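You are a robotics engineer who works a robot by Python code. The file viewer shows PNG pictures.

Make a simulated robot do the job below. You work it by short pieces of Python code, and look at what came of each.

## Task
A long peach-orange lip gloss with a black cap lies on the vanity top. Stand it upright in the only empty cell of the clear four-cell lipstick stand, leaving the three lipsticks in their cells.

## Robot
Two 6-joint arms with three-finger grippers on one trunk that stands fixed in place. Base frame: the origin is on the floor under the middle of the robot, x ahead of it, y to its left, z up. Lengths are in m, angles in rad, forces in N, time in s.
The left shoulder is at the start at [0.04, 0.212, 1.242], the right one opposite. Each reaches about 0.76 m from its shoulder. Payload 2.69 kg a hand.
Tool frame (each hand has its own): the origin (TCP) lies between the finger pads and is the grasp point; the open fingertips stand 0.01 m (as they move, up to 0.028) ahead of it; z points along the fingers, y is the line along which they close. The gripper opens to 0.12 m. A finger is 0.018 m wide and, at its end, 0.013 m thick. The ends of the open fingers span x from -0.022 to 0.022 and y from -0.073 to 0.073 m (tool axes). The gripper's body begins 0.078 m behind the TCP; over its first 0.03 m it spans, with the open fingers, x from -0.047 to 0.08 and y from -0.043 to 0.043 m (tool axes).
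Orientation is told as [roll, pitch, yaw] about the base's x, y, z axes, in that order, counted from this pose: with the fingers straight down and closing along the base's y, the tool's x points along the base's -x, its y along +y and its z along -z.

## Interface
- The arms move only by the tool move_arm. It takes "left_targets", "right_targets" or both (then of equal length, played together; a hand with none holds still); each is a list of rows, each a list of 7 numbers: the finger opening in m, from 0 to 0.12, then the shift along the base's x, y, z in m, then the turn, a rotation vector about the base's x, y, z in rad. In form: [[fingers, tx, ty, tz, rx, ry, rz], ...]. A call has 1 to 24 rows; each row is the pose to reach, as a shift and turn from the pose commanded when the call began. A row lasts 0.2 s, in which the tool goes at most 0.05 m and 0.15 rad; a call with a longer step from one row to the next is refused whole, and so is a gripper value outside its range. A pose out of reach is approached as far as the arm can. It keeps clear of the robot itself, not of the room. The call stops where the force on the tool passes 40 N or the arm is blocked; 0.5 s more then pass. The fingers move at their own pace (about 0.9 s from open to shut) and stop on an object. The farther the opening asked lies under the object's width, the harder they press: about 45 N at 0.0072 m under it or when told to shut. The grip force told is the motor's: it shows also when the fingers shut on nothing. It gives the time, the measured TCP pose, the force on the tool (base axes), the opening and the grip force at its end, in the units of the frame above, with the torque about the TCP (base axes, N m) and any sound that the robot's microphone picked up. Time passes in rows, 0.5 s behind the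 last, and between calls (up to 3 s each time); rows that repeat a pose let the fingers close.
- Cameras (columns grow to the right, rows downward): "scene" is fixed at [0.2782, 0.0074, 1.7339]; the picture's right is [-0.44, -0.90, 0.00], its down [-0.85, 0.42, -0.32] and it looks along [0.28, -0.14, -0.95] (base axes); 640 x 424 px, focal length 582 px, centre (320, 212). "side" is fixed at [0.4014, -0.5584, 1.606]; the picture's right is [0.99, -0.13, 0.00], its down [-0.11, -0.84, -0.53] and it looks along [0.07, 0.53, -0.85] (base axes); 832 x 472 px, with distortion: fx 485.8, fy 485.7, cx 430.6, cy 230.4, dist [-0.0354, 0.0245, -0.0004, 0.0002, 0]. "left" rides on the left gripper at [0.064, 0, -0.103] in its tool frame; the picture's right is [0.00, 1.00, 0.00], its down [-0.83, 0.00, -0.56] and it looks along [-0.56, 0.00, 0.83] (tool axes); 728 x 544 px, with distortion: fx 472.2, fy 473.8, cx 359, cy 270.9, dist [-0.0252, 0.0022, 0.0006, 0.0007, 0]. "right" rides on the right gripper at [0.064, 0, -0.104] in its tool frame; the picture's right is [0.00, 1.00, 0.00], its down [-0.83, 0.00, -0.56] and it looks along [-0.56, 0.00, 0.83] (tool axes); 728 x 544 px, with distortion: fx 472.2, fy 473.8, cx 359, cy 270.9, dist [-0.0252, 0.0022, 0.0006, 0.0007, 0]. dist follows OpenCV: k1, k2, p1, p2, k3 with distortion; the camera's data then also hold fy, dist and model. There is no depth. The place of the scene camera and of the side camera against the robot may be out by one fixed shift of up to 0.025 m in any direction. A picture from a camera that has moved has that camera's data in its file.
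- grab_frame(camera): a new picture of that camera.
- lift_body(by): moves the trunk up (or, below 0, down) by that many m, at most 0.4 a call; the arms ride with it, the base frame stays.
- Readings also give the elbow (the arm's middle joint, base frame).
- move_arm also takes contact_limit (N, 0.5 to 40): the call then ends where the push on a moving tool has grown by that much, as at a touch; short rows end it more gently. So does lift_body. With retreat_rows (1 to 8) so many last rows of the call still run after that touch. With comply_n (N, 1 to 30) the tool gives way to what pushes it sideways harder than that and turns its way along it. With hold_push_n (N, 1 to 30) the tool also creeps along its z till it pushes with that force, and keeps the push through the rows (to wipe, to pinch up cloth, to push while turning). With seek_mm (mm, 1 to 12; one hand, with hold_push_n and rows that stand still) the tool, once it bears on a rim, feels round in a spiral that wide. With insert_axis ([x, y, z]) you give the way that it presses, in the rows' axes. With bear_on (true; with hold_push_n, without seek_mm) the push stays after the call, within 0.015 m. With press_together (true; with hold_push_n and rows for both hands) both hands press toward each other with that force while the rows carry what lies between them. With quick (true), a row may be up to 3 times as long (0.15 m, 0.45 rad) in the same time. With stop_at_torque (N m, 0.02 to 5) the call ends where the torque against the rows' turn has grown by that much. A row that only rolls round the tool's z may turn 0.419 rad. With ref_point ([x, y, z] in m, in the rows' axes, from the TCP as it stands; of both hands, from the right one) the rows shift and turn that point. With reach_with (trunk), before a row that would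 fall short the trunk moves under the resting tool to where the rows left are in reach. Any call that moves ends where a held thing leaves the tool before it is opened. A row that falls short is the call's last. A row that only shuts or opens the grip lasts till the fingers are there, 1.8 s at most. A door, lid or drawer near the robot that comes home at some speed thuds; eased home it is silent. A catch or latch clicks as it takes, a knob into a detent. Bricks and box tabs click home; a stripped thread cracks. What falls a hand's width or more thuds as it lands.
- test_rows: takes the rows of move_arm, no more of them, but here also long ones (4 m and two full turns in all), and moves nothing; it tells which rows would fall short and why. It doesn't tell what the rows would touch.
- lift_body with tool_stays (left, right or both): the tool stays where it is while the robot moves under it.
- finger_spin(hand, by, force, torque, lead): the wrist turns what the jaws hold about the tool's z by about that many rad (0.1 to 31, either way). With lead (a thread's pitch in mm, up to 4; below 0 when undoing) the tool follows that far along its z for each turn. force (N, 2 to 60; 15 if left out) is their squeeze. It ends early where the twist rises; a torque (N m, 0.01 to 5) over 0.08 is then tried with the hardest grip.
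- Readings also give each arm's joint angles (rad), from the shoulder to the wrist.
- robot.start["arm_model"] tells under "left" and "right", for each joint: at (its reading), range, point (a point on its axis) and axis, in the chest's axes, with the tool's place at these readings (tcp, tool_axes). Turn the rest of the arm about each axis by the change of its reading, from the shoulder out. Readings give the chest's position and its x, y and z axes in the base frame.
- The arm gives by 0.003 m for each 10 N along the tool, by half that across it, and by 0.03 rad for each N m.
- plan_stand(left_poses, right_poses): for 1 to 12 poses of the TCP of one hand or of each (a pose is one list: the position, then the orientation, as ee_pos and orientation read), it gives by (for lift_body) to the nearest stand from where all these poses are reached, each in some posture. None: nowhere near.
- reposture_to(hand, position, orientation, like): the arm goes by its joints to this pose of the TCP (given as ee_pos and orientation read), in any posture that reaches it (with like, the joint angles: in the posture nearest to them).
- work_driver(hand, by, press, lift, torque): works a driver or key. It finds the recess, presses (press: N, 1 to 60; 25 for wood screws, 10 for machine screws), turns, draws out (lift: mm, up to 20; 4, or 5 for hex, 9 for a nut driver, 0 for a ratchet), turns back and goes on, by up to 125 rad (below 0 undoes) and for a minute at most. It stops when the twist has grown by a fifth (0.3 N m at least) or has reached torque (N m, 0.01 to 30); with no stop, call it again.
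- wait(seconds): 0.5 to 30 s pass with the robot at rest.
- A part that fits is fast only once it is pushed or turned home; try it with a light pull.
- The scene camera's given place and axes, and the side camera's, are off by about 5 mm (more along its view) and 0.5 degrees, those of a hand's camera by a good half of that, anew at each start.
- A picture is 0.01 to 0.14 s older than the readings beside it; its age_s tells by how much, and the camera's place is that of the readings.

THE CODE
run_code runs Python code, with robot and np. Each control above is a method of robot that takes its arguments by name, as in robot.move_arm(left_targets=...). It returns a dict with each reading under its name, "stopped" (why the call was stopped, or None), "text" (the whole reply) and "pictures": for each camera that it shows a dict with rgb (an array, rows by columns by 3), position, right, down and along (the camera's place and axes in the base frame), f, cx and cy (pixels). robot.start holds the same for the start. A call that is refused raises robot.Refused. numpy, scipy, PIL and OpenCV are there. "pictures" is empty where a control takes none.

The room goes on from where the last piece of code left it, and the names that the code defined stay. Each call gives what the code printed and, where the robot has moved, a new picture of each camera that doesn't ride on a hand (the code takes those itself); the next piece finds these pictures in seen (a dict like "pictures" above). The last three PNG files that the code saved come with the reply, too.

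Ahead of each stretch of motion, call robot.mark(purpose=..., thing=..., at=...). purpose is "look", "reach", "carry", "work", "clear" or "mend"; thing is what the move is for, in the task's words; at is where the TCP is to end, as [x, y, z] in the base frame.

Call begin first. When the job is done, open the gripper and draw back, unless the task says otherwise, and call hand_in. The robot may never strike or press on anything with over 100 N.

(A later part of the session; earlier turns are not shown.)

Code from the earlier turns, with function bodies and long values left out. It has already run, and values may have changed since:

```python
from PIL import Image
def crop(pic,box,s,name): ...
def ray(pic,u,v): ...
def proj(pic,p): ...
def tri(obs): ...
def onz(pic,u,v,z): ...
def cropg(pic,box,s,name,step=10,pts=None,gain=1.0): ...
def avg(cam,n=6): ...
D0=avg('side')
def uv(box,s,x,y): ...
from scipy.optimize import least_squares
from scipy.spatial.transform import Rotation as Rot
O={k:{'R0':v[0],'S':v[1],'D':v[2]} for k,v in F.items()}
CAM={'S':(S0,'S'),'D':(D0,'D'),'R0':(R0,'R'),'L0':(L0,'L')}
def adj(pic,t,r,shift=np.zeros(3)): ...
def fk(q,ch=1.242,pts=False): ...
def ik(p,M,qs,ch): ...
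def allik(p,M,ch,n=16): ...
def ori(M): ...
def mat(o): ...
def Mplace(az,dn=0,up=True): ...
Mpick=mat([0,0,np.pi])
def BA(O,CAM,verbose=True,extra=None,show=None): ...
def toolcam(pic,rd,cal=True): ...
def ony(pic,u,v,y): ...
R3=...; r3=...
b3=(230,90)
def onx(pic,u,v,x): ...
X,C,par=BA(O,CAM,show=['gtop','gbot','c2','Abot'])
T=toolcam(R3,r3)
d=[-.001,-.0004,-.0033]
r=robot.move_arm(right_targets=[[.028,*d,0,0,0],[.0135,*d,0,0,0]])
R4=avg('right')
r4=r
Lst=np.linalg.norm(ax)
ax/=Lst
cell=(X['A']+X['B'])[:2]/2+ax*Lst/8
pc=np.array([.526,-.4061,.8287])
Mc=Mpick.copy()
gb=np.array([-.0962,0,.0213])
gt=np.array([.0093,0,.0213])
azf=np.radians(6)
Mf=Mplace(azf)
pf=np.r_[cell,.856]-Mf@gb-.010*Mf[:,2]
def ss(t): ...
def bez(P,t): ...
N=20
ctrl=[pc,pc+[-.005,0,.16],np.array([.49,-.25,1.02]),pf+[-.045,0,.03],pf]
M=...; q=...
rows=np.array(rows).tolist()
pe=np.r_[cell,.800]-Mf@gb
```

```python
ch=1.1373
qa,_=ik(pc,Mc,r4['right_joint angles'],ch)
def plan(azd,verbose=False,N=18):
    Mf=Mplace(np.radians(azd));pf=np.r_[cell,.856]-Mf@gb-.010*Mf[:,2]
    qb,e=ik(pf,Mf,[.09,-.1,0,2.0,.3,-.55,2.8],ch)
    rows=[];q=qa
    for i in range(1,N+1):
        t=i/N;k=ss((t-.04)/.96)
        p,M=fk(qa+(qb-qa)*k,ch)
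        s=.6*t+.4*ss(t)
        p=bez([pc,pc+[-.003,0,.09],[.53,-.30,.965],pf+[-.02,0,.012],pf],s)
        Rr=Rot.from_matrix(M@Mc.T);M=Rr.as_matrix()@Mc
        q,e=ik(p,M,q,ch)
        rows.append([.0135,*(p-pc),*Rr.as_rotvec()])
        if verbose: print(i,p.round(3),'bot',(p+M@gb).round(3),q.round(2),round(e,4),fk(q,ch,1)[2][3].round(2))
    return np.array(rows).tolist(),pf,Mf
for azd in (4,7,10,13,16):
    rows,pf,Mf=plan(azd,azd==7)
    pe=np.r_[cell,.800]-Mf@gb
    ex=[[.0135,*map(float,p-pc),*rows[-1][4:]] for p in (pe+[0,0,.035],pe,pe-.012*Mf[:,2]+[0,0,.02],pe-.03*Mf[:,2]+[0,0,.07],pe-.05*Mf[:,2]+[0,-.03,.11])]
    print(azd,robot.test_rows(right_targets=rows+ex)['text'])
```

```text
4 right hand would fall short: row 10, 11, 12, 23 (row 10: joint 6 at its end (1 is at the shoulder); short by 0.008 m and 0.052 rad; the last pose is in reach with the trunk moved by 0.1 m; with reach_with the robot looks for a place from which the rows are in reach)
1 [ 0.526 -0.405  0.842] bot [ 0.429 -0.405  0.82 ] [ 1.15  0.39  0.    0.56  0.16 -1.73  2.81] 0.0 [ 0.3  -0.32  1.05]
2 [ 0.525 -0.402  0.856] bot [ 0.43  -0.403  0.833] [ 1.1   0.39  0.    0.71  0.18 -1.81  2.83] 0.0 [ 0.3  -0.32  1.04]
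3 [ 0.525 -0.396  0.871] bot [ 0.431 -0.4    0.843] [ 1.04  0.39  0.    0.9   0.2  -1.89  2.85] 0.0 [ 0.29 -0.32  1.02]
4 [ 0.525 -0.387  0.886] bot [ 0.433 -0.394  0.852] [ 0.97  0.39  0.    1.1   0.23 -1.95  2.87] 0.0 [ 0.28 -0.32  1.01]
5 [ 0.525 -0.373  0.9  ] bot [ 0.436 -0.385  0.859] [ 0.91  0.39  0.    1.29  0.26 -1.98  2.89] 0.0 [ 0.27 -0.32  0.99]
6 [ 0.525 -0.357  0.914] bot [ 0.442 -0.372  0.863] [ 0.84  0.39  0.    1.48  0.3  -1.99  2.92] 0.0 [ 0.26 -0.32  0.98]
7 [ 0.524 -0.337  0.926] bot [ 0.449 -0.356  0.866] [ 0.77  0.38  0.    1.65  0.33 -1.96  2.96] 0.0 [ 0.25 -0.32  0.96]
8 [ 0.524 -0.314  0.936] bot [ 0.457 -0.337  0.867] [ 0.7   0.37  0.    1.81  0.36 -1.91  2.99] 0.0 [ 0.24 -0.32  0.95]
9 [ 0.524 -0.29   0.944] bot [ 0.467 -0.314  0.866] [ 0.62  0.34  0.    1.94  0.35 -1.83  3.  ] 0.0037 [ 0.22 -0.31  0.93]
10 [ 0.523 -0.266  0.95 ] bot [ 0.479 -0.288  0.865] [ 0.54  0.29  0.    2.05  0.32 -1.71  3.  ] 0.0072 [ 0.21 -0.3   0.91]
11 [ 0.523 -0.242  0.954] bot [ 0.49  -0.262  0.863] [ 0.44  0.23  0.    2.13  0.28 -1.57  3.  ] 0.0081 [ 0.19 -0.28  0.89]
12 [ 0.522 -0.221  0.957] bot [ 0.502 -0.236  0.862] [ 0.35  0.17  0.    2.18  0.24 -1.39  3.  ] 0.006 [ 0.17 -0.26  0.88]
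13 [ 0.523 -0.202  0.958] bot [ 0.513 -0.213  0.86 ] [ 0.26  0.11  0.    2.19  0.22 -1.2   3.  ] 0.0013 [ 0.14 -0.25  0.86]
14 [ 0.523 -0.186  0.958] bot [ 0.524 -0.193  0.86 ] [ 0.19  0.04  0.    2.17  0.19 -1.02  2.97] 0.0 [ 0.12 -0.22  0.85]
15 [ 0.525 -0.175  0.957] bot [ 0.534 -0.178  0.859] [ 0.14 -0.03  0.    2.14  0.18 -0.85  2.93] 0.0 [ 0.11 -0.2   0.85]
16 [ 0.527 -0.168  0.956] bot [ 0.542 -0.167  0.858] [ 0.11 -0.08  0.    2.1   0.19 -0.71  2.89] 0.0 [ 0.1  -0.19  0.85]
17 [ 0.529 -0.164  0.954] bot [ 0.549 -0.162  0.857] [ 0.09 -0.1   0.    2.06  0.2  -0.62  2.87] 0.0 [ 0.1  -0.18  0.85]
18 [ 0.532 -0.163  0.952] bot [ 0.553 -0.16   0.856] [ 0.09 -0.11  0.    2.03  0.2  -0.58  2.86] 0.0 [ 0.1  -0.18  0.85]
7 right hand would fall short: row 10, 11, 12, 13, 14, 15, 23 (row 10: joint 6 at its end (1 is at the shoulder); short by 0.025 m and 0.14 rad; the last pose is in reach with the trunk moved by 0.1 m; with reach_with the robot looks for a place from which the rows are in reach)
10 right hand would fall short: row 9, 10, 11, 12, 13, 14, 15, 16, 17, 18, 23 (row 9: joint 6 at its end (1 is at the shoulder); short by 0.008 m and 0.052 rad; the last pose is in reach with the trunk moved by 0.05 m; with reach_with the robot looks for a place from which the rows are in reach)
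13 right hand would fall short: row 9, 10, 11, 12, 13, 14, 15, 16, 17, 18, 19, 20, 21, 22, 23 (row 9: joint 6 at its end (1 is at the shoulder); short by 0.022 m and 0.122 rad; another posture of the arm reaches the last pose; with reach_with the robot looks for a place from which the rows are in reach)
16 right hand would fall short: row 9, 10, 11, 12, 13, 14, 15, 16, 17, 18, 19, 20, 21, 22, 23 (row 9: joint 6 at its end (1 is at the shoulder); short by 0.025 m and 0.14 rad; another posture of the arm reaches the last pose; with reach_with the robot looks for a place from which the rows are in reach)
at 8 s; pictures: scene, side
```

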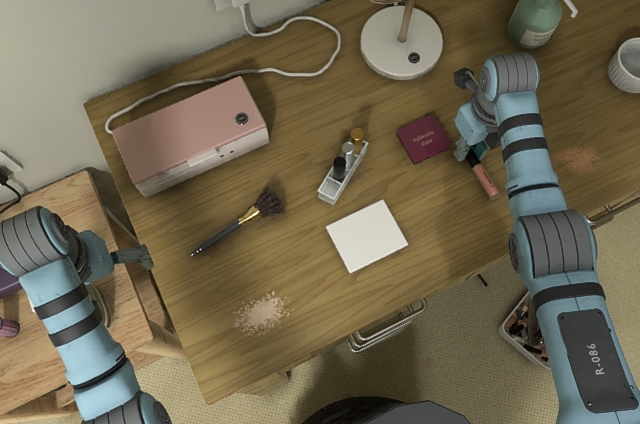

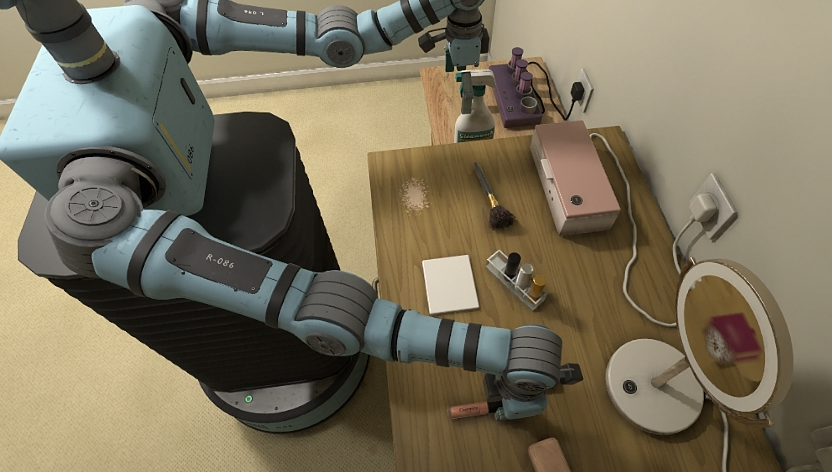

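```python
def ik5(p,zdir,qs,q7):
    ii=[0,1,3,4,5]
    def f(x):
        q=np.zeros(7);q[ii]=x;q[6]=q7;a,b=fk(q,ch);return np.r_[a-p,.2*(b[:,2]-zdir)]
    s=least_squares(f,np.array(qs)[ii]);q=np.zeros(7);q[ii]=s.x;q[6]=q7;return q
def plan(azd,verbose=False,N=18):
    Mf=Mplace(np.radians(azd));pf=np.r_[cell,.856]-Mf@gb-.010*Mf[:,2]
    qb,e=ik(pf,Mf,[.09,-.1,0,2.0,.3,-.55,2.8],ch)
    rows=[];q=qa
    for i in range(1,N+1):
        t=i/N;k=ss(t)
        qi=qa+(qb-qa)*k;p,M=fk(qi,ch)
        s=.6*t+.4*ss(t)
        p=bez([pc,pc+[-.003,0,.09],[.54,-.30,.965],pf+[-.02,0,.012],pf],s)
        q=ik5(p,M[:,2],q,qi[6]);M=fk(q,ch)[1]
        if i==N: M=Mf
        Rr=Rot.from_matrix(M@Mc.T)
        rows.append([.0135,*(p-pc),*Rr.as_rotvec()])
        if verbose: print(i,p.round(3),'bot',(p+M@gb).round(3),q.round(2),Rr.as_rotvec().round(2))
    return np.array(rows).tolist(),pf,Mf
for azd in (0,2,4):
    rows,pf,Mf=plan(azd,azd==4)
    pe=np.r_[cell,.800]-Mf@gb
    ex=[[.0135,*map(float,p-pc),*rows[-1][4:]] for p in (pe+[0,0,.035],pe+[-.003,.003,0],pe-.012*Mf[:,2]+[0,0,.01],pe-.03*Mf[:,2]+[0,0,.04],pe-.04*Mf[:,2]+[0,-.02,.07])]
    print(azd,robot.test_rows(right_targets=rows+ex)['text'])
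RR=Rot.from_rotvec(np.array([[0,0,0]]+[r_[4:] for r_ in rows]));print((RR[1:]*RR[:-1].inv()).magnitude().max())
```

```text
0 right hand would fall short: row 16, 17, 18, 19, 20, 21, 22, 23 (row 16: the arm would meet the robot's body; short by 0.005 m and 0.052 rad; the last pose is in reach with the trunk moved by 0.15 m; with reach_with the robot looks for a place from which the rows are in reach)
2 right hand would fall short: row 18, 19, 21, 22, 23 (row 18: the arm would meet the robot's body; short by 0.006 m and 0.035 rad; another posture of the arm reaches the last pose; with reach_with the robot looks for a place from which the rows are in reach)
1 [ 0.526 -0.405  0.842] bot [ 0.43  -0.407  0.819] [ 1.12  0.39  0.    0.61  0.17 -1.74  2.8 ] [-0.01 -0.01  0.02]
2 [ 0.526 -0.402  0.856] bot [ 0.431 -0.407  0.83 ] [ 1.06  0.39  0.    0.79  0.19 -1.83  2.81] [-0.02 -0.05  0.05]
3 [ 0.526 -0.396  0.871] bot [ 0.433 -0.406  0.84 ] [ 1.    0.4   0.    0.98  0.22 -1.89  2.81] [-0.05 -0.1   0.09]
4 [ 0.526 -0.387  0.886] bot [ 0.437 -0.401  0.849] [ 0.93  0.4   0.    1.17  0.24 -1.93  2.81] [-0.08 -0.18  0.14]
5 [ 0.527 -0.373  0.9  ] bot [ 0.442 -0.394  0.855] [ 0.87  0.4   0.    1.36  0.28 -1.95  2.82] [-0.1  -0.27  0.19]
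6 [ 0.527 -0.356  0.914] bot [ 0.449 -0.384  0.861] [ 0.8   0.4   0.    1.53  0.31 -1.95  2.82] [-0.13 -0.38  0.25]
7 [ 0.528 -0.336  0.926] bot [ 0.458 -0.37   0.864] [ 0.73  0.39  0.    1.69  0.34 -1.91  2.83] [-0.14 -0.5   0.32]
8 [ 0.528 -0.314  0.936] bot [ 0.468 -0.352  0.867] [ 0.66  0.38  0.    1.84  0.36 -1.85  2.84] [-0.16 -0.62  0.38]
9 [ 0.527 -0.29   0.944] bot [ 0.48  -0.33   0.868] [ 0.58  0.36  0.    1.96  0.36 -1.75  2.84] [-0.16 -0.76  0.42]
10 [ 0.527 -0.265  0.95 ] bot [ 0.491 -0.305  0.868] [ 0.5   0.32  0.    2.06  0.34 -1.64  2.85] [-0.15 -0.89  0.43]
11 [ 0.526 -0.241  0.954] bot [ 0.501 -0.278  0.866] [ 0.41  0.25  0.    2.14  0.29 -1.5   2.86] [-0.14 -1.03  0.42]
12 [ 0.525 -0.22   0.957] bot [ 0.511 -0.25   0.864] [ 0.32  0.17  0.    2.18  0.22 -1.34  2.86] [-0.11 -1.16  0.37]
13 [ 0.524 -0.201  0.958] bot [ 0.52  -0.224  0.862] [ 0.25  0.07  0.    2.19  0.17 -1.16  2.87] [-0.07 -1.27  0.3 ]
14 [ 0.524 -0.185  0.958] bot [ 0.528 -0.2    0.861] [ 0.18 -0.02  0.    2.17  0.13 -0.98  2.87] [-0.03 -1.37  0.23]
15 [ 0.525 -0.174  0.957] bot [ 0.536 -0.181  0.859] [ 0.13 -0.09  0.    2.14  0.11 -0.82  2.88] [ 0.01 -1.46  0.16]
16 [ 0.527 -0.166  0.956] bot [ 0.543 -0.168  0.858] [ 0.1  -0.14  0.    2.09  0.1  -0.69  2.88] [ 0.04 -1.52  0.1 ]
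17 [ 0.529 -0.162  0.954] bot [ 0.549 -0.161  0.857] [ 0.09 -0.17  0.    2.06  0.1  -0.6   2.88] [ 0.05 -1.56  0.07]
18 [ 0.532 -0.161  0.952] bot [ 0.553 -0.16   0.856] [ 0.09 -0.17  0.    2.03  0.1  -0.56  2.88] [ 0.05 -1.57  0.05]
4 right hand would fall short: row 22 (row 22: the arm would meet the robot's body; short by 0.014 m and 0.0 rad; another posture of the arm reaches the last pose; with reach_with the robot looks for a place from which the rows are in reach)
0.14068513478490333
at 8 s; pictures: scene, side
```

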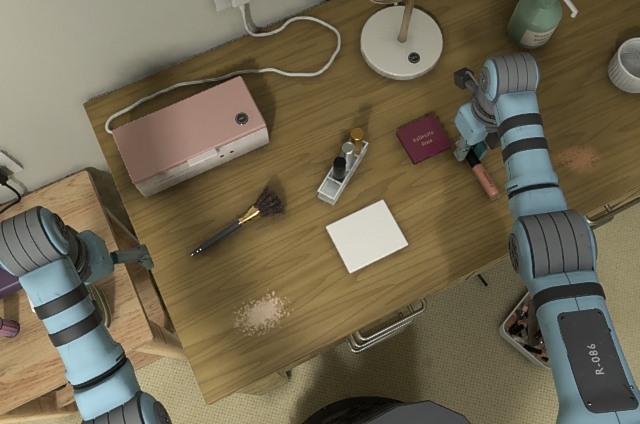

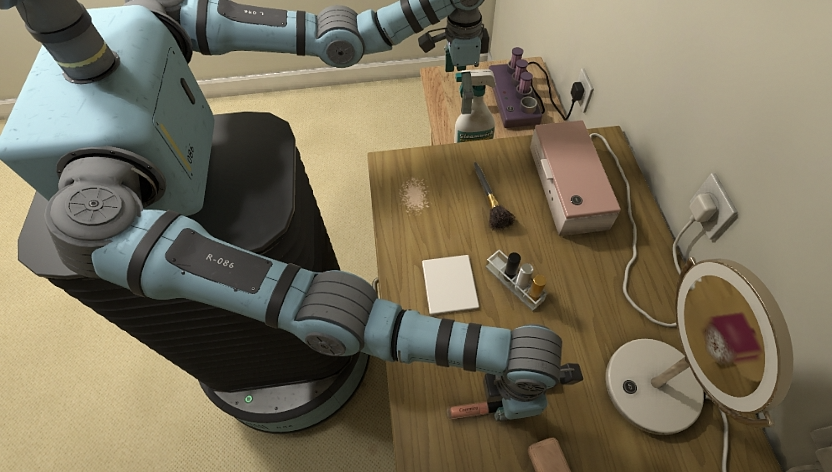

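```python
rows,pf,Mf=plan(7)
pe=np.r_[cell,.800]-Mf@gb
ex=[[.0135,*map(float,p-pc),*rows[-1][4:]] for p in (pe+[0,0,.035],pe+[-.003,.003,0],pe-.012*Mf[:,2]+[0,0,.01],pe-.03*Mf[:,2]+[0,0,.04],pe-.04*Mf[:,2]+[0,-.02,.07])]
t=robot.test_rows(right_targets=rows+ex)['text'];print(t)
if t.startswith('every row'):
    robot.mark(purpose='carry',thing='peach-orange lip gloss',at=(pe+[0,0,.002]).tolist())
    r=robot.move_arm(right_targets=rows);print(r['text'])
    pc=pf.copy();Mc=Mf.copy()
    R5=avg('right');r5=r;S5=avg('scene');D5=avg('side')
    cropg(R5,(0,0,728,544),2,'a.png',step=50,gain=1.2)
    cropg(R5,(280,280,500,500),5,'b.png',step=20,gain=1.5)
    cropg(D5,(450,215,570,325),9,'c.png',step=10,gain=1.3)
```

```text
every row is in reach
clock: 9.5
left_ee_pos: [0.5526, 0.2115, 0.9152]
left_orientation: [0.002, -0.001, 0.0]
left_ft_force: [0.7, 0.4, -0.1]
left_torque: [0.0, -0.02, -0.01]
left_gripper_width: 0.1198
left_grip_force: 0.0
left_joint angles: [1.213, 0.0, 0.0, 0.794, 0.0, -2.009, 0.0]
left_elbow: [0.3236, 0.213, 1.0616]
right_ee_pos: [0.5265, -0.3382, 0.925]
right_orientation: [0.221, 0.442, -2.765]
right_ft_force: [0.4, 0.1, 0.6]
right_torque: [0.01, 0.03, -0.02]
right_gripper_width: 0.0137
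right_grip_force: 0.1
right_joint angles: [0.75, 0.398, 0.0, 1.663, 0.354, -1.922, 2.822]
right_elbow: [0.2454, -0.3248, 0.9572]
right joints allow a turn about the tool's z of: [0.175, -5.76]
trunk travel left (down, up): [-0.263, 0.234]
chest position: [0.0005, -0.001, 1.1373]
chest axes: [[1.0, 0.0, 0.0], [0.0, 1.0, -0.0001], [0.0, 0.0001, 1.0]]
stopped in row 7 (right hand): the held thing left the tool; the commanded pose is now the measured one
at 10 s; pictures: scene, side, a.png, b.png, c.png
```

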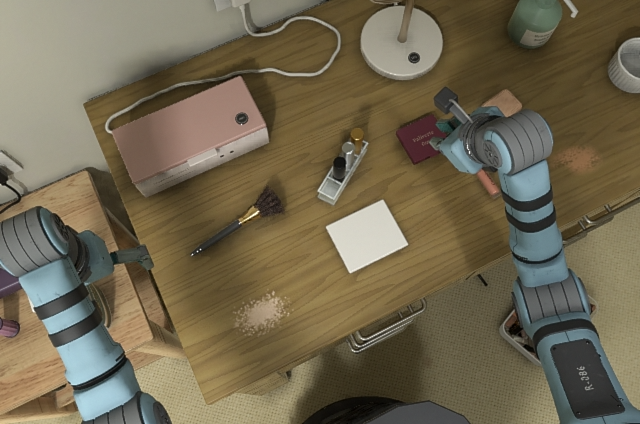

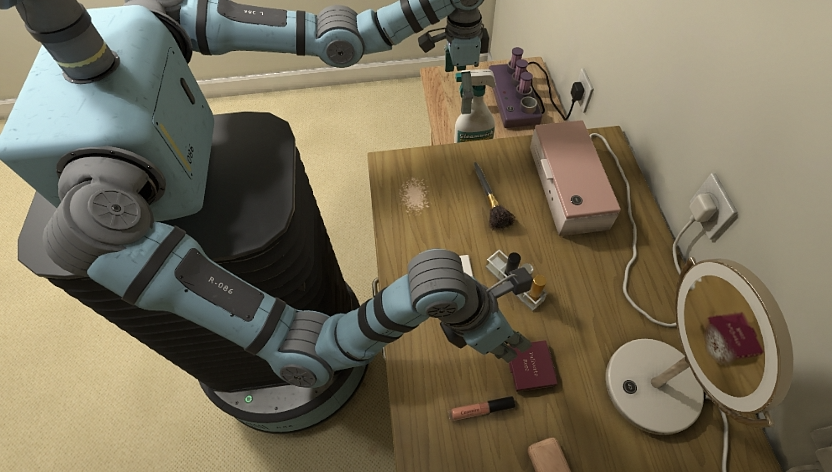

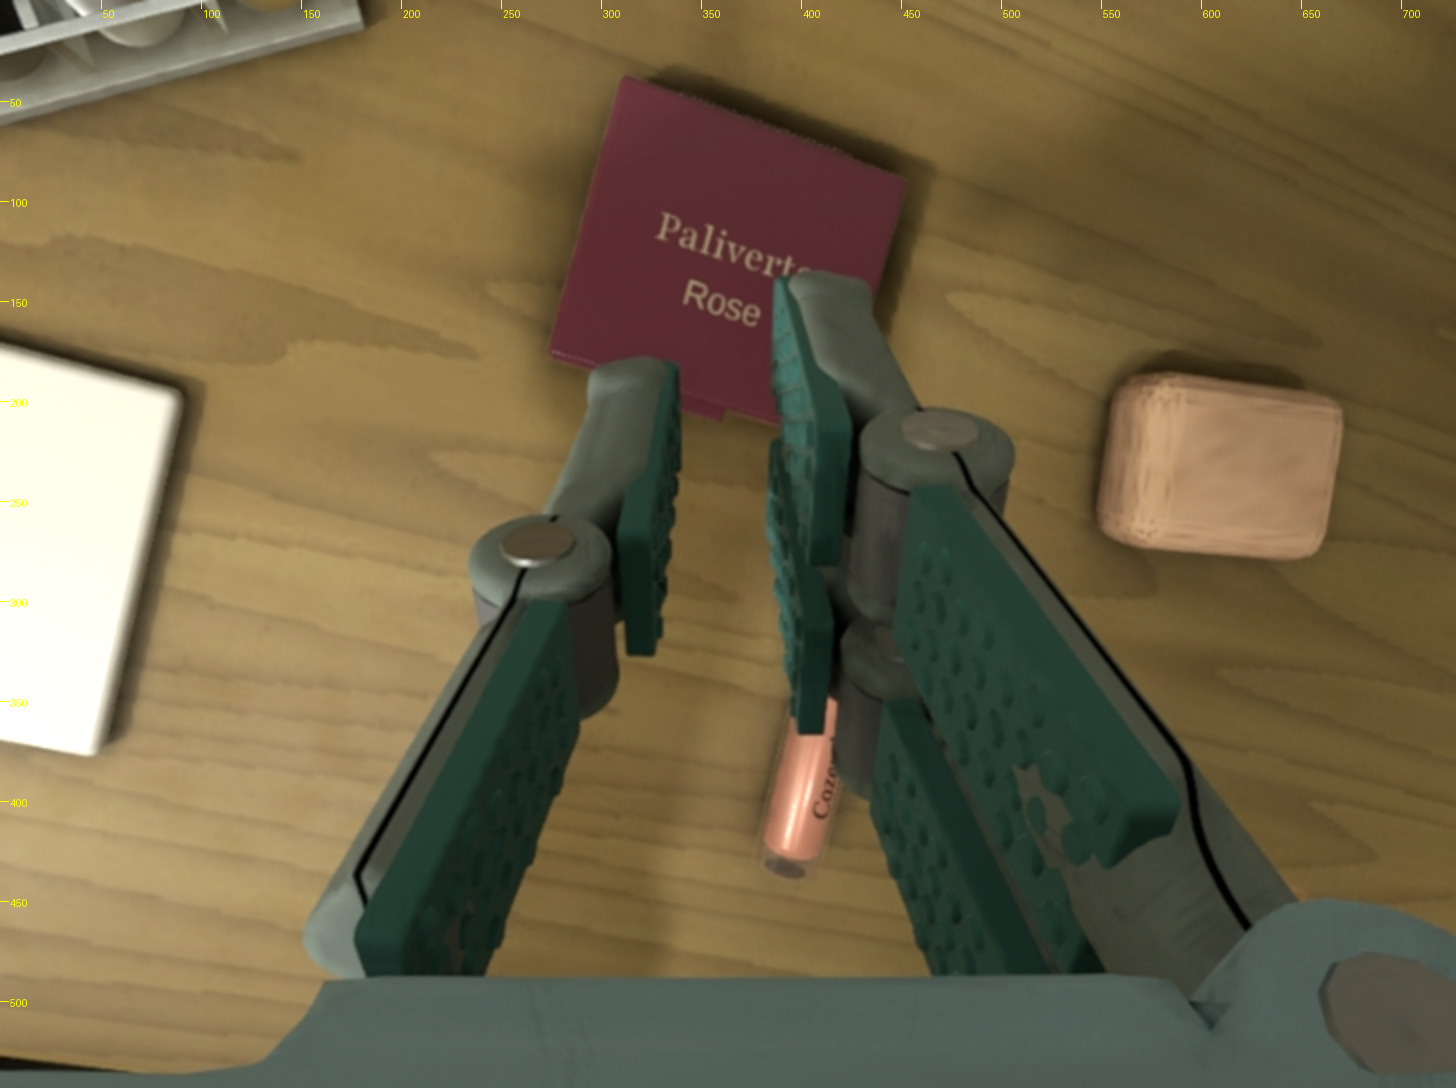

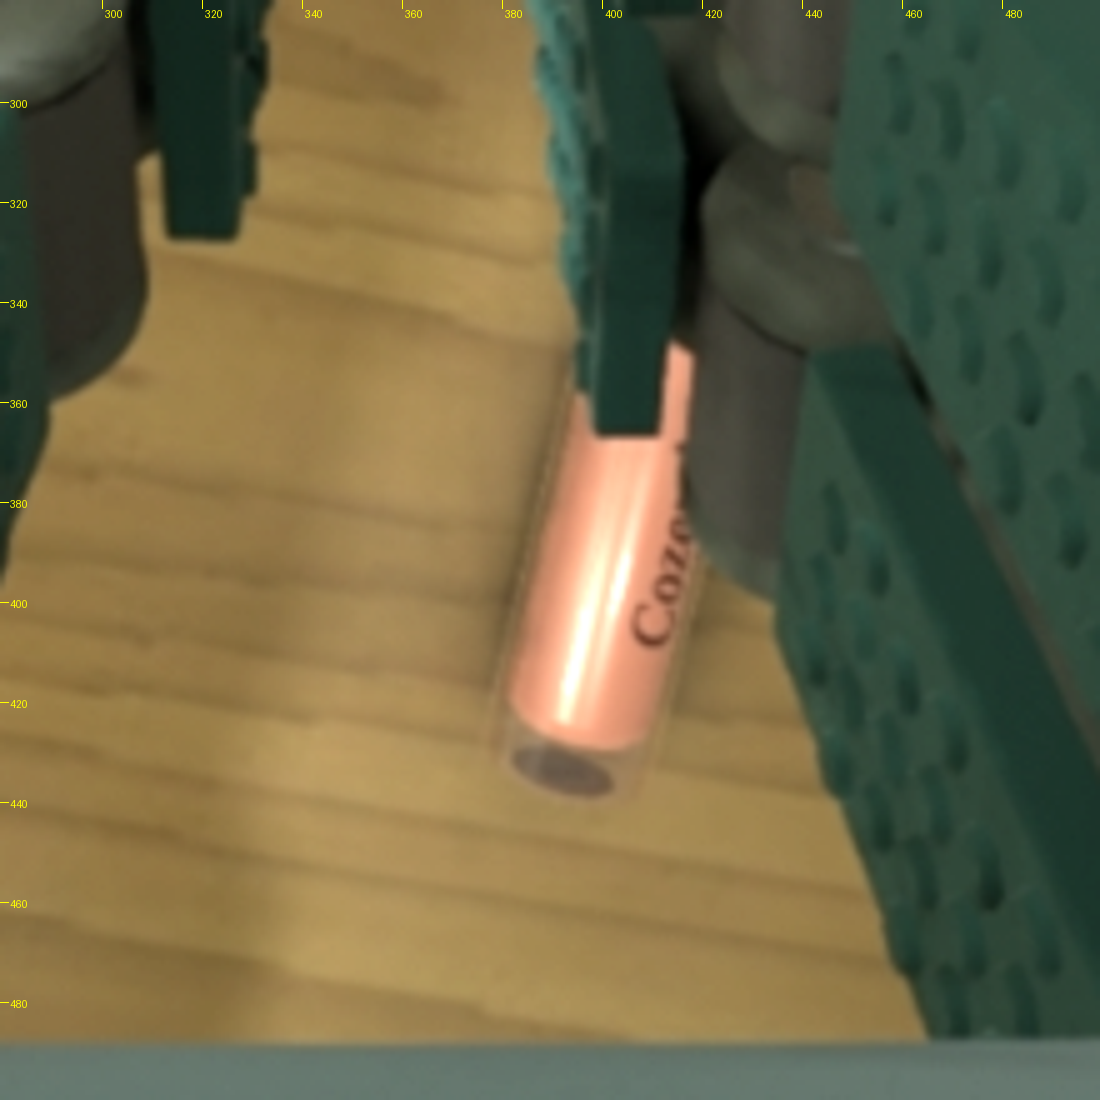

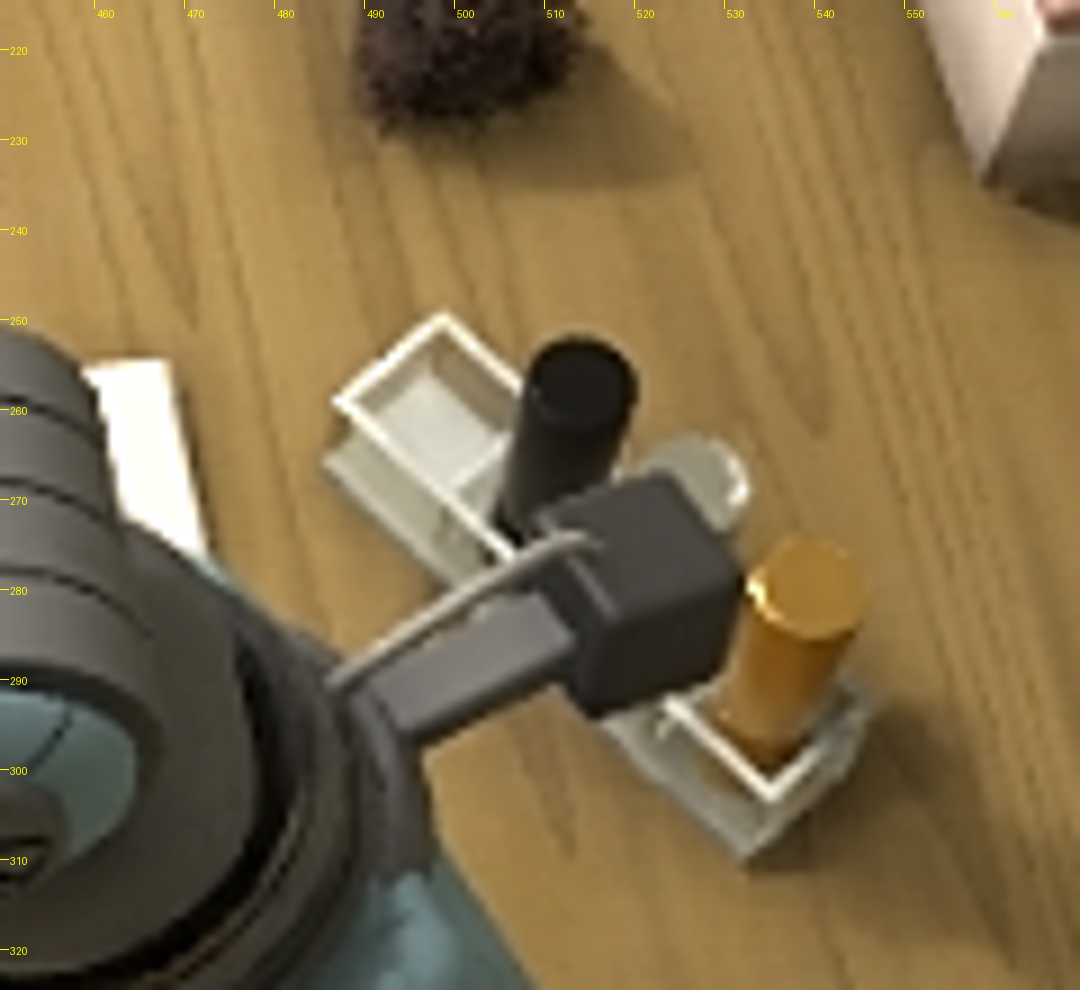

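```python
def cal(pic): return adj(pic,par[12:15],par[15:18])
def side_by_side(pics,box,s,name,gain=1.5,vert=False):
    ims=[]
    for p in pics:
        cropg(p,box,s,'/tmp/t.png',step=10,gain=gain);ims.append(np.array(Image.open('/tmp/t.png')))
    Image.fromarray(np.concatenate(ims,0 if vert else 1)).save(name)
print('bottom',onz(cal(R5),*uv((280,280),5,562,771),.8076))
side_by_side([D0,D5],(438,385,528,432),11,'a.png',vert=True)
side_by_side([R4,R5],(290,125,440,375),5,'b.png',gain=2.2)
T=toolcam(R4,r4);print(proj(T,[gt,gb]))
```

```text
bottom [ 0.43138133 -0.41051111  0.8076    ]
[[360.98774697 189.41959165]
 [359.4742557  427.16507601]]
at 10 s; pictures: a.png, t.png, b.png
```

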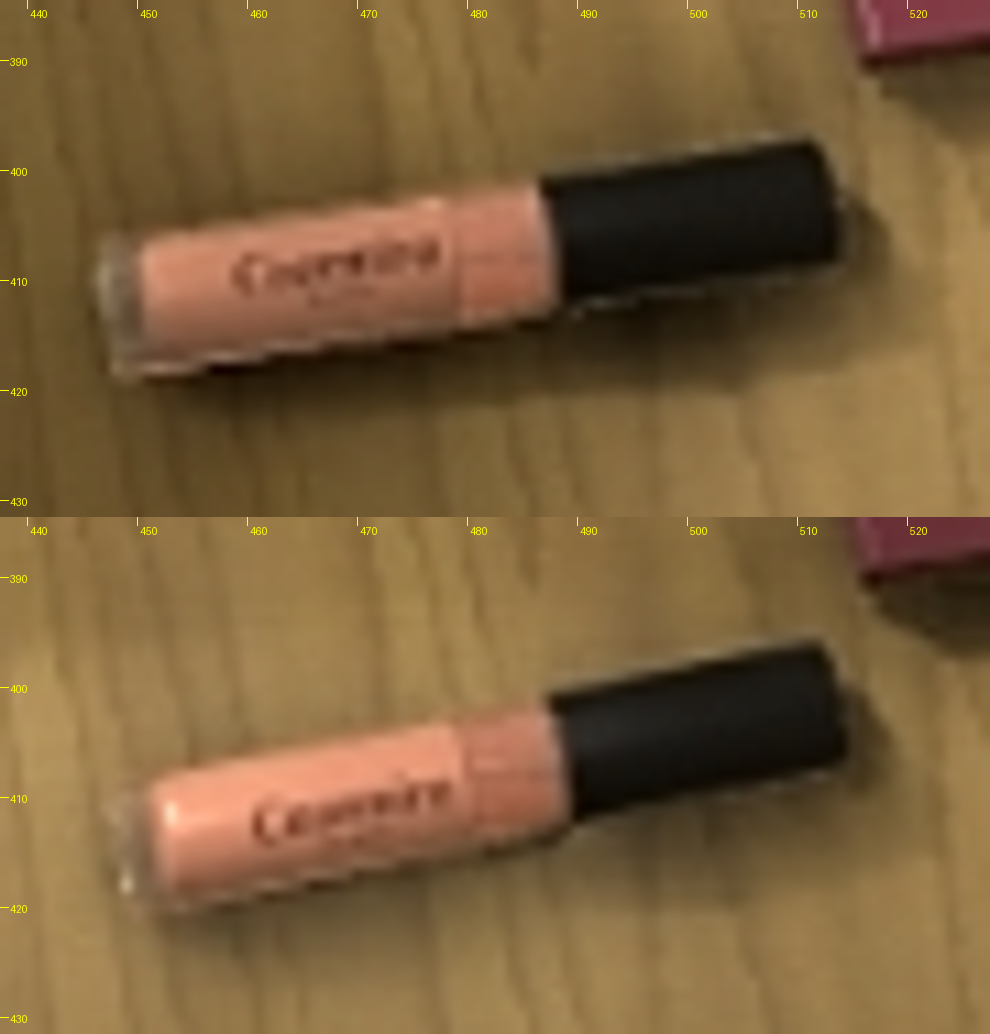

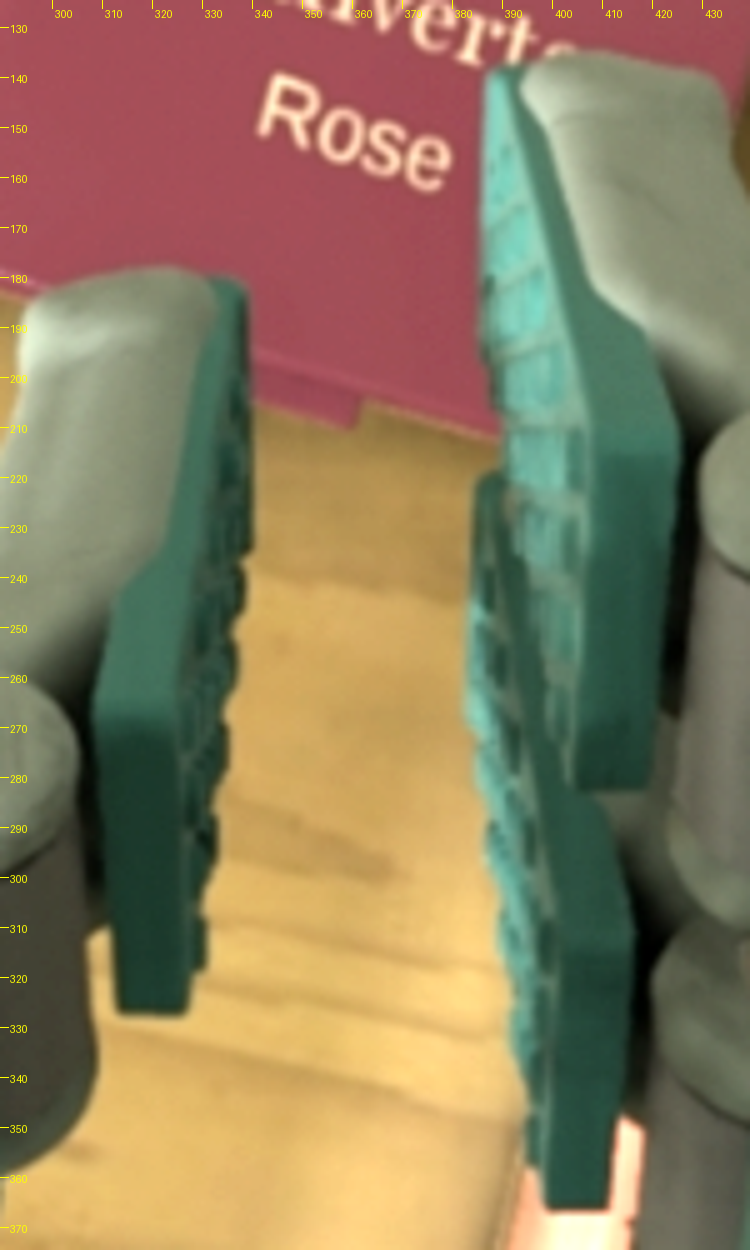

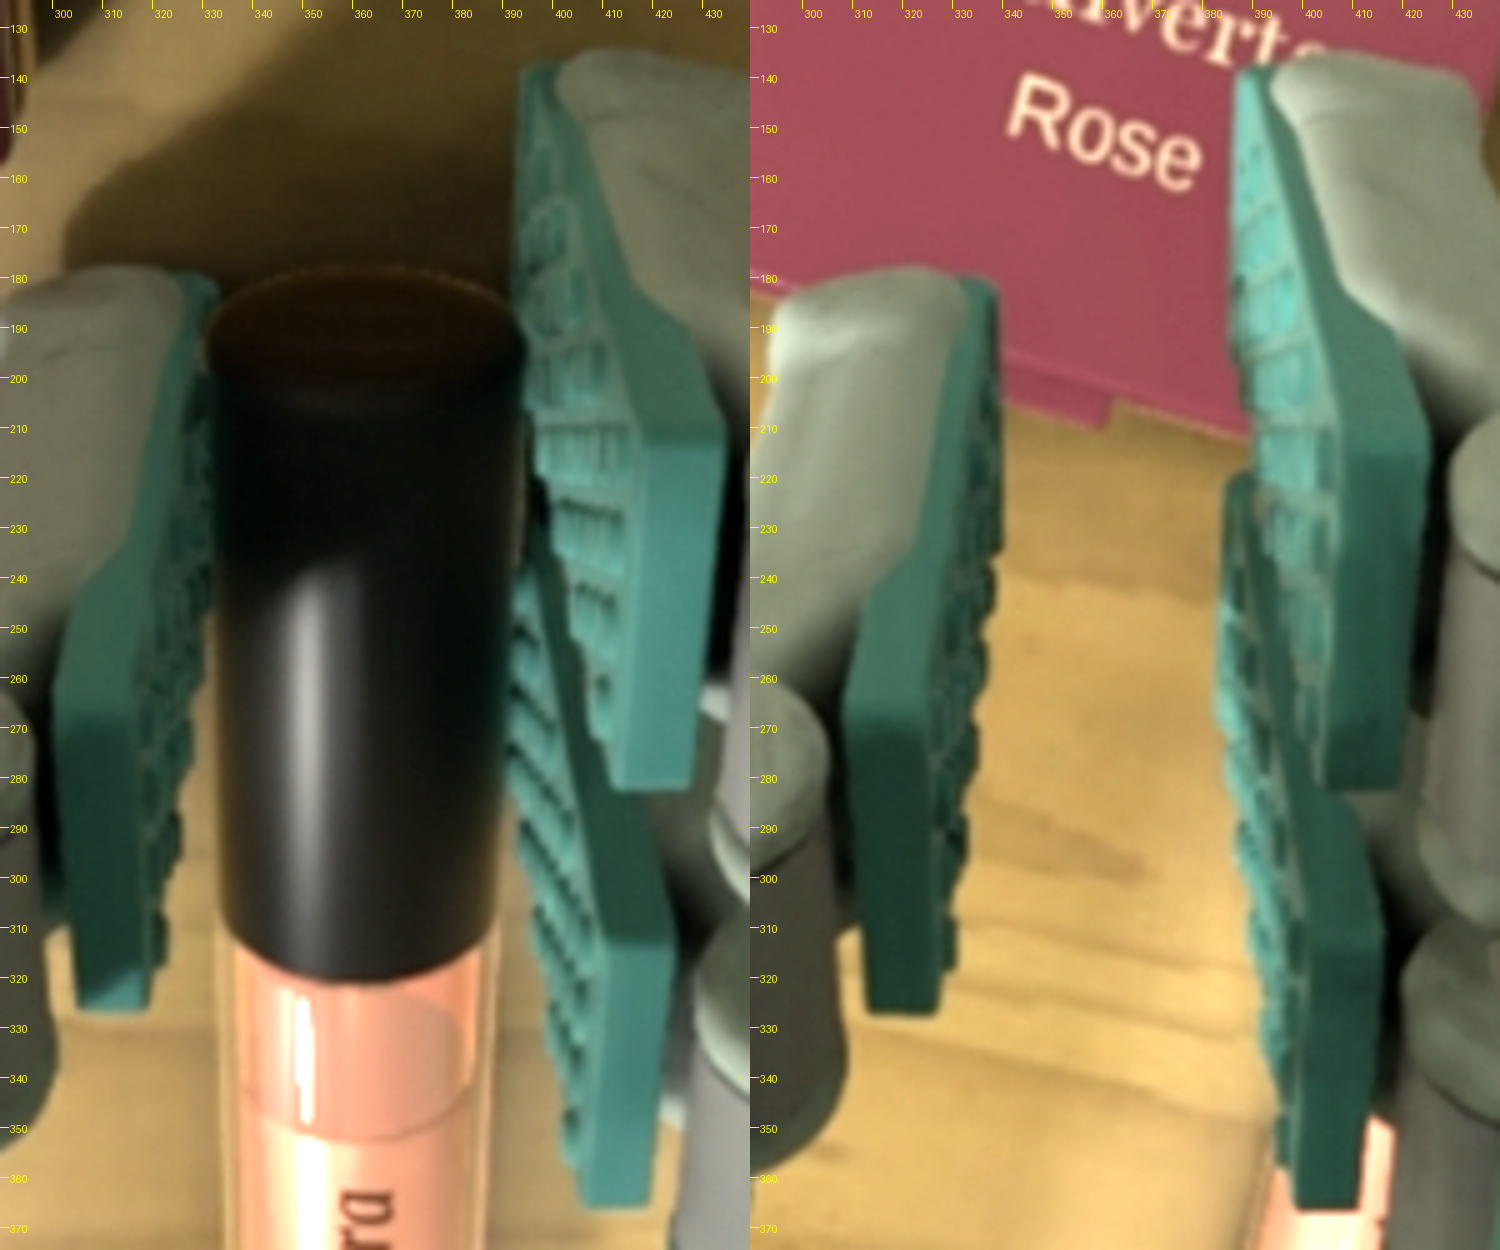

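```python
print(proj(C['R3'],[X['gtop'],X['gbot']]),proj(cal(R4),[X['gtop'],X['gbot'],X['c2']]))
side_by_side([R3,R4],(270,140,420,460),4,'a.png',gain=1.8)
b=(438,385)
g0=onz(C['D'],*uv(b,11,824,200),.8076);g1=onz(C['D'],*uv(b,11,835,700-517),.8076)
h0=onz(C['D'],*uv(b,11,143,305),.8076);h1=onz(C['D'],*uv(b,11,157,848-517),.8076)
print(g0,g1,h0,h1,np.arctan2(*(g1-h1)[[1,0]]),np.arctan2(*(g0-h0)[[1,0]]))
import os
if os.path.exists('/tmp/t.png'): os.remove('/tmp/t.png')
```

```text
[[365.00496482 188.68307904]
 [361.28869333 422.10678949]] [[357.15536649 190.45915335]
 [356.29486037 427.09148346]
 [287.01974803 158.46531413]]
[ 0.53522412 -0.40560685  0.8076    ] [ 0.53733956 -0.40348212  0.8076    ] [ 0.43506809 -0.40633428  0.8076    ] [ 0.43649141 -0.41015604  0.8076    ] 0.06608159808346589 0.007262833126079576
at 10 s; pictures: a.png
```

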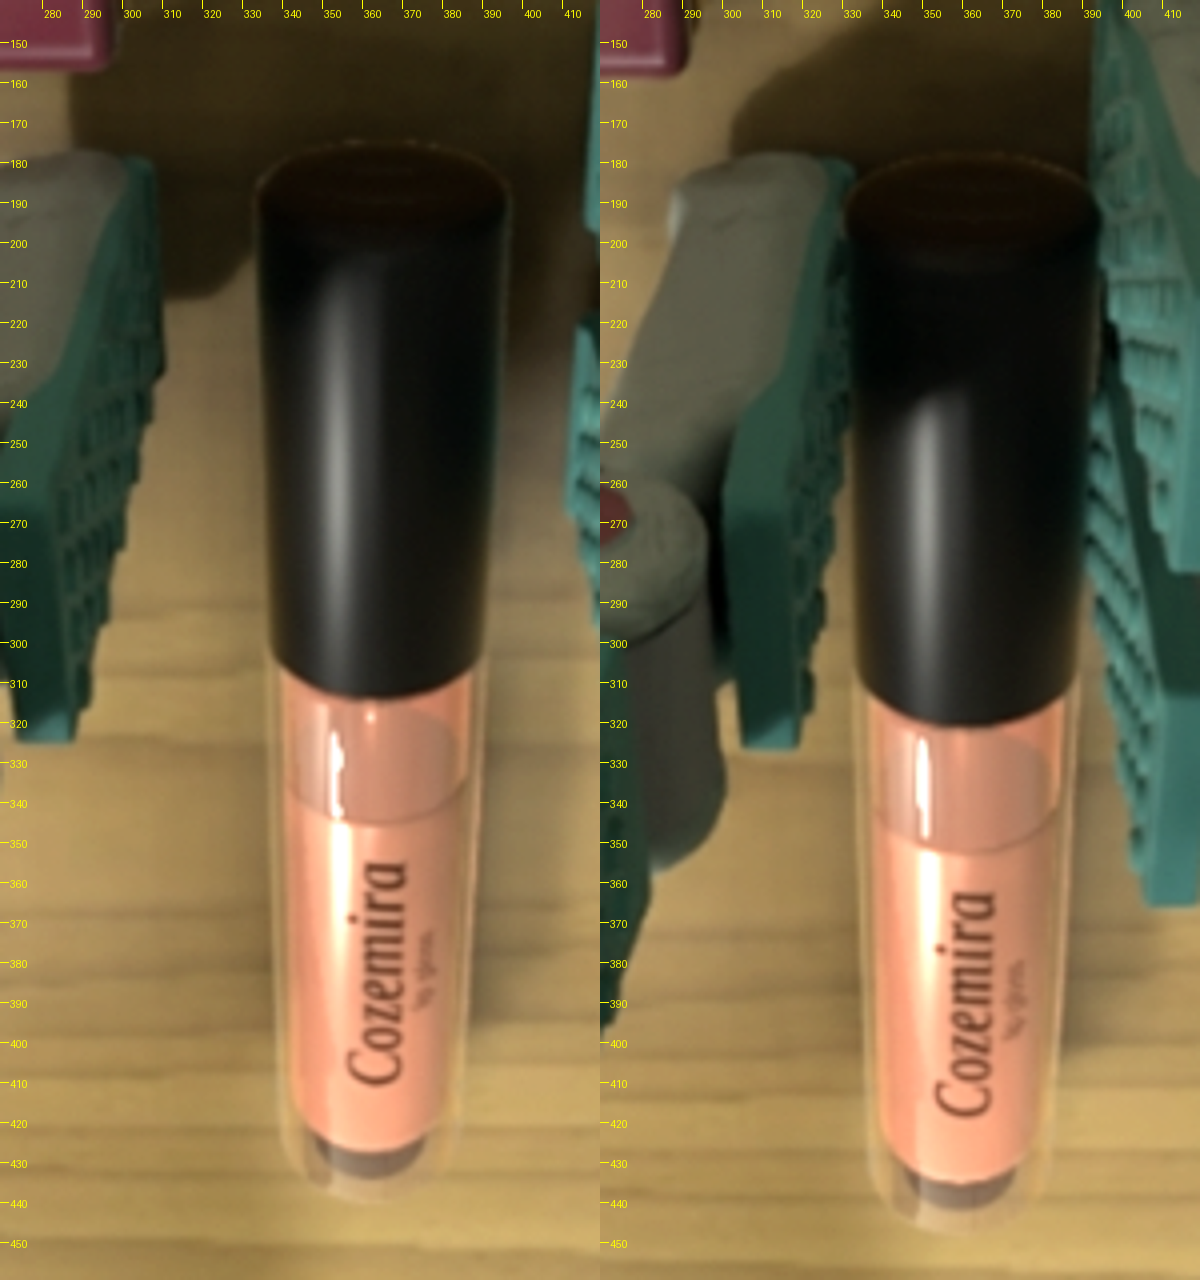

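```python
from scipy.spatial.transform import Slerp
pc=np.array(r5['right_ee_pos']);Mc=mat(r5['right_orientation'])
hd=.062;u_=np.array([np.cos(hd),np.sin(hd),0])
pg=np.array([.5374,-.4037,.833])-.018*u_;Mg=mat([0,0,np.pi+hd])
rv=Rot.from_matrix(Mg@Mc.T).as_rotvec();print(pg,np.linalg.norm(rv))
N=10;rows=[];q=np.array(r5['right_joint angles'])
for i in range(1,N+1):
    t=i/N;s=.5*t+.5*ss(t);k=.5*min(1,t/.8)+.5*ss(t/.8)
    p=bez([pc,pc+[0,-.035,-.025],pg+[0,0,.05],pg+[0,0,.03],pg],s)
    M=Rot.from_rotvec(rv*k).as_matrix()@Mc;q,e=ik(p,M,q,ch);print(p.round(4),round(k,2),q.round(2),round(e,4))
    rows.append([.036,*(p-pc),*(rv*k)])
rows=np.array(rows).tolist()
t=robot.test_rows(right_targets=rows)['text'];print(t)
if t.startswith('every row'):
    robot.mark(purpose='mend',thing='peach-orange lip gloss',at=[pg[0],pg[1],.826])
    r=robot.move_arm(right_targets=rows);print(r['text'])
    R6=avg('right');r6=r
    cropg(R6,(230,90,490,450),3,'a.png',step=20,gain=1.8)
```

```text
[ 0.51943458 -0.40481529  0.833     ] 0.5564609914093678
[ 0.5263 -0.347   0.9188] 0.08 [ 0.77  0.41  0.    1.61  0.36 -1.93  2.83] 0.0
[ 0.5257 -0.3586  0.9108] 0.2 [ 0.79  0.42  0.    1.53  0.36 -1.94  2.82] 0.0
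[ 0.5246 -0.3713  0.9017] 0.35 [ 0.83  0.43  0.    1.42  0.35 -1.94  2.81] 0.0
[ 0.5231 -0.3832  0.8919] 0.5 [ 0.88  0.43  0.    1.29  0.32 -1.94  2.8 ] 0.0
[ 0.5216 -0.3927  0.8818] 0.65 [ 0.93  0.43  0.    1.14  0.29 -1.93  2.79] 0.0
[ 0.5205 -0.3993  0.8712] 0.8 [ 0.99  0.42  0.    0.99  0.25 -1.91  2.78] 0.0
[ 0.5198 -0.4029  0.8605] 0.92 [ 1.05  0.41  0.    0.83  0.21 -1.87  2.77] 0.0
[ 0.5195 -0.4044  0.85  ] 1.0 [ 1.1   0.4   0.    0.68  0.18 -1.81  2.77] 0.0
[ 0.5194 -0.4048  0.8404] 1.0 [ 1.09  0.4   0.    0.66  0.18 -1.78  2.76] 0.0
[ 0.5194 -0.4048  0.833 ] 1.0 [ 1.09  0.39  0.    0.64  0.18 -1.76  2.76] 0.0
every row is in reach
clock: 11.9
left_ee_pos: [0.5529, 0.2112, 0.9149]
left_orientation: [0.002, -0.001, 0.0]
left_ft_force: [0.2, 0.3, 0.6]
left_torque: [0.04, 0.0, 0.04]
left_gripper_width: 0.1198
left_grip_force: 0.1
left_joint angles: [1.211, 0.0, 0.0, 0.796, 0.0, -2.009, 0.0]
left_elbow: [0.3236, 0.213, 1.0616]
right_ee_pos: [0.5189, -0.4063, 0.8298]
right_orientation: [-0.001, -0.002, -3.077]
right_ft_force: [0.1, 0.5, -1.1]
right_torque: [0.02, -0.01, 0.04]
right_gripper_width: 0.0353
right_grip_force: 0.1
right_joint angles: [1.101, 0.394, 0.0, 0.602, 0.176, -1.735, 2.751]
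right_elbow: [0.295, -0.3244, 1.0373]
right joints allow a turn about the tool's z of: [0.175, -5.76]
trunk travel left (down, up): [-0.263, 0.234]
chest position: [0.0008, -0.0013, 1.1373]
chest axes: [[1.0, 0.0, -0.0003], [0.0, 1.0, 0.0002], [0.0003, -0.0002, 1.0]]
at 12 s; pictures: scene, side, a.png
```

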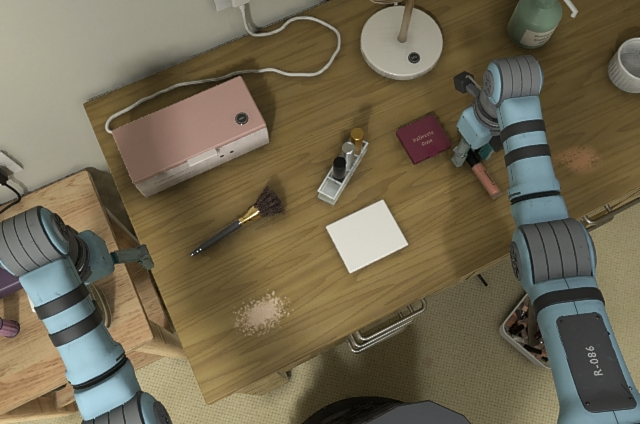

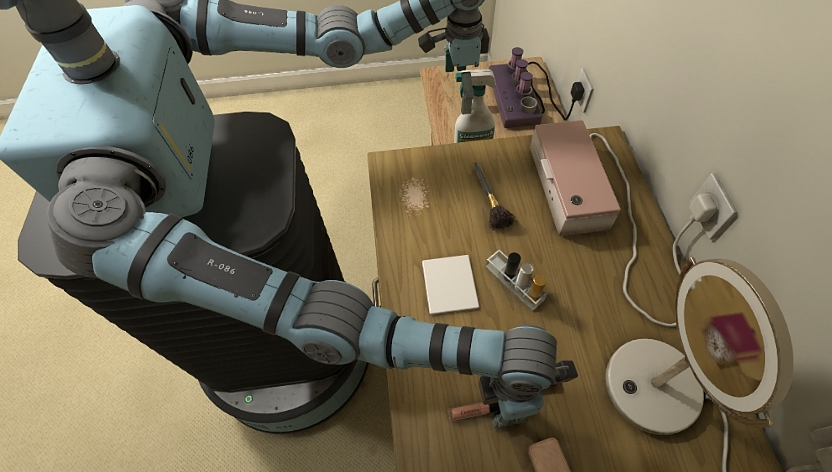

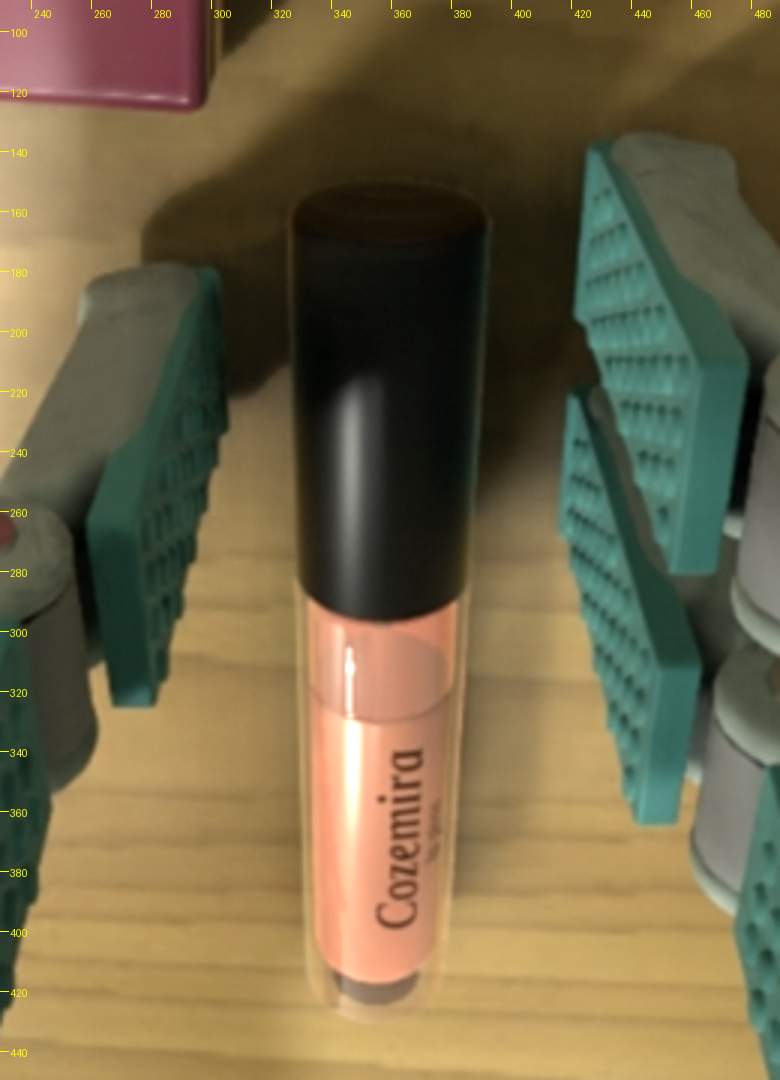

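```python
rows=[[.030,0,.0013,-z,0,0,-.010] for z in (.002,.0032,.0042,.0052,.0062,.0072)]
r=robot.move_arm(right_targets=rows,contact_limit=3);print(r['text'])
R7=avg('right');r7=r
cropg(R7,(230,90,490,450),3,'a.png',step=20,gain=1.8)
```

```text
clock: 13.4
left_ee_pos: [0.5527, 0.2116, 0.9149]
left_orientation: [0.002, -0.001, 0.0]
left_ft_force: [-0.1, 0.9, 0.8]
left_torque: [-0.02, 0.02, -0.01]
left_gripper_width: 0.1198
left_grip_force: 0.2
left_joint angles: [1.211, 0.0, 0.0, 0.796, 0.0, -2.009, 0.0]
left_elbow: [0.3236, 0.213, 1.0616]
right_ee_pos: [0.5194, -0.4051, 0.8283]
right_orientation: [0.0, -0.002, -3.088]
right_ft_force: [0.8, 0.3, 1.2]
right_torque: [0.01, 0.0, 0.03]
right_gripper_width: 0.0294
right_grip_force: 0.8
right_joint angles: [1.1, 0.389, 0.0, 0.6, 0.176, -1.73, 2.766]
right_elbow: [0.2963, -0.3234, 1.0408]
right joints allow a turn about the tool's z of: [0.175, -5.76]
trunk travel left (down, up): [-0.263, 0.234]
chest position: [0.0006, -0.001, 1.1373]
chest axes: [[1.0, 0.0001, -0.0001], [-0.0001, 1.0, -0.0001], [0.0001, 0.0001, 1.0]]
stopped in row 5 (right hand): the force on the tool changed by as much as was asked; the commanded pose now lies on the row's line, as far along as the tool got
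at 13 s; pictures: scene, side, a.png
```

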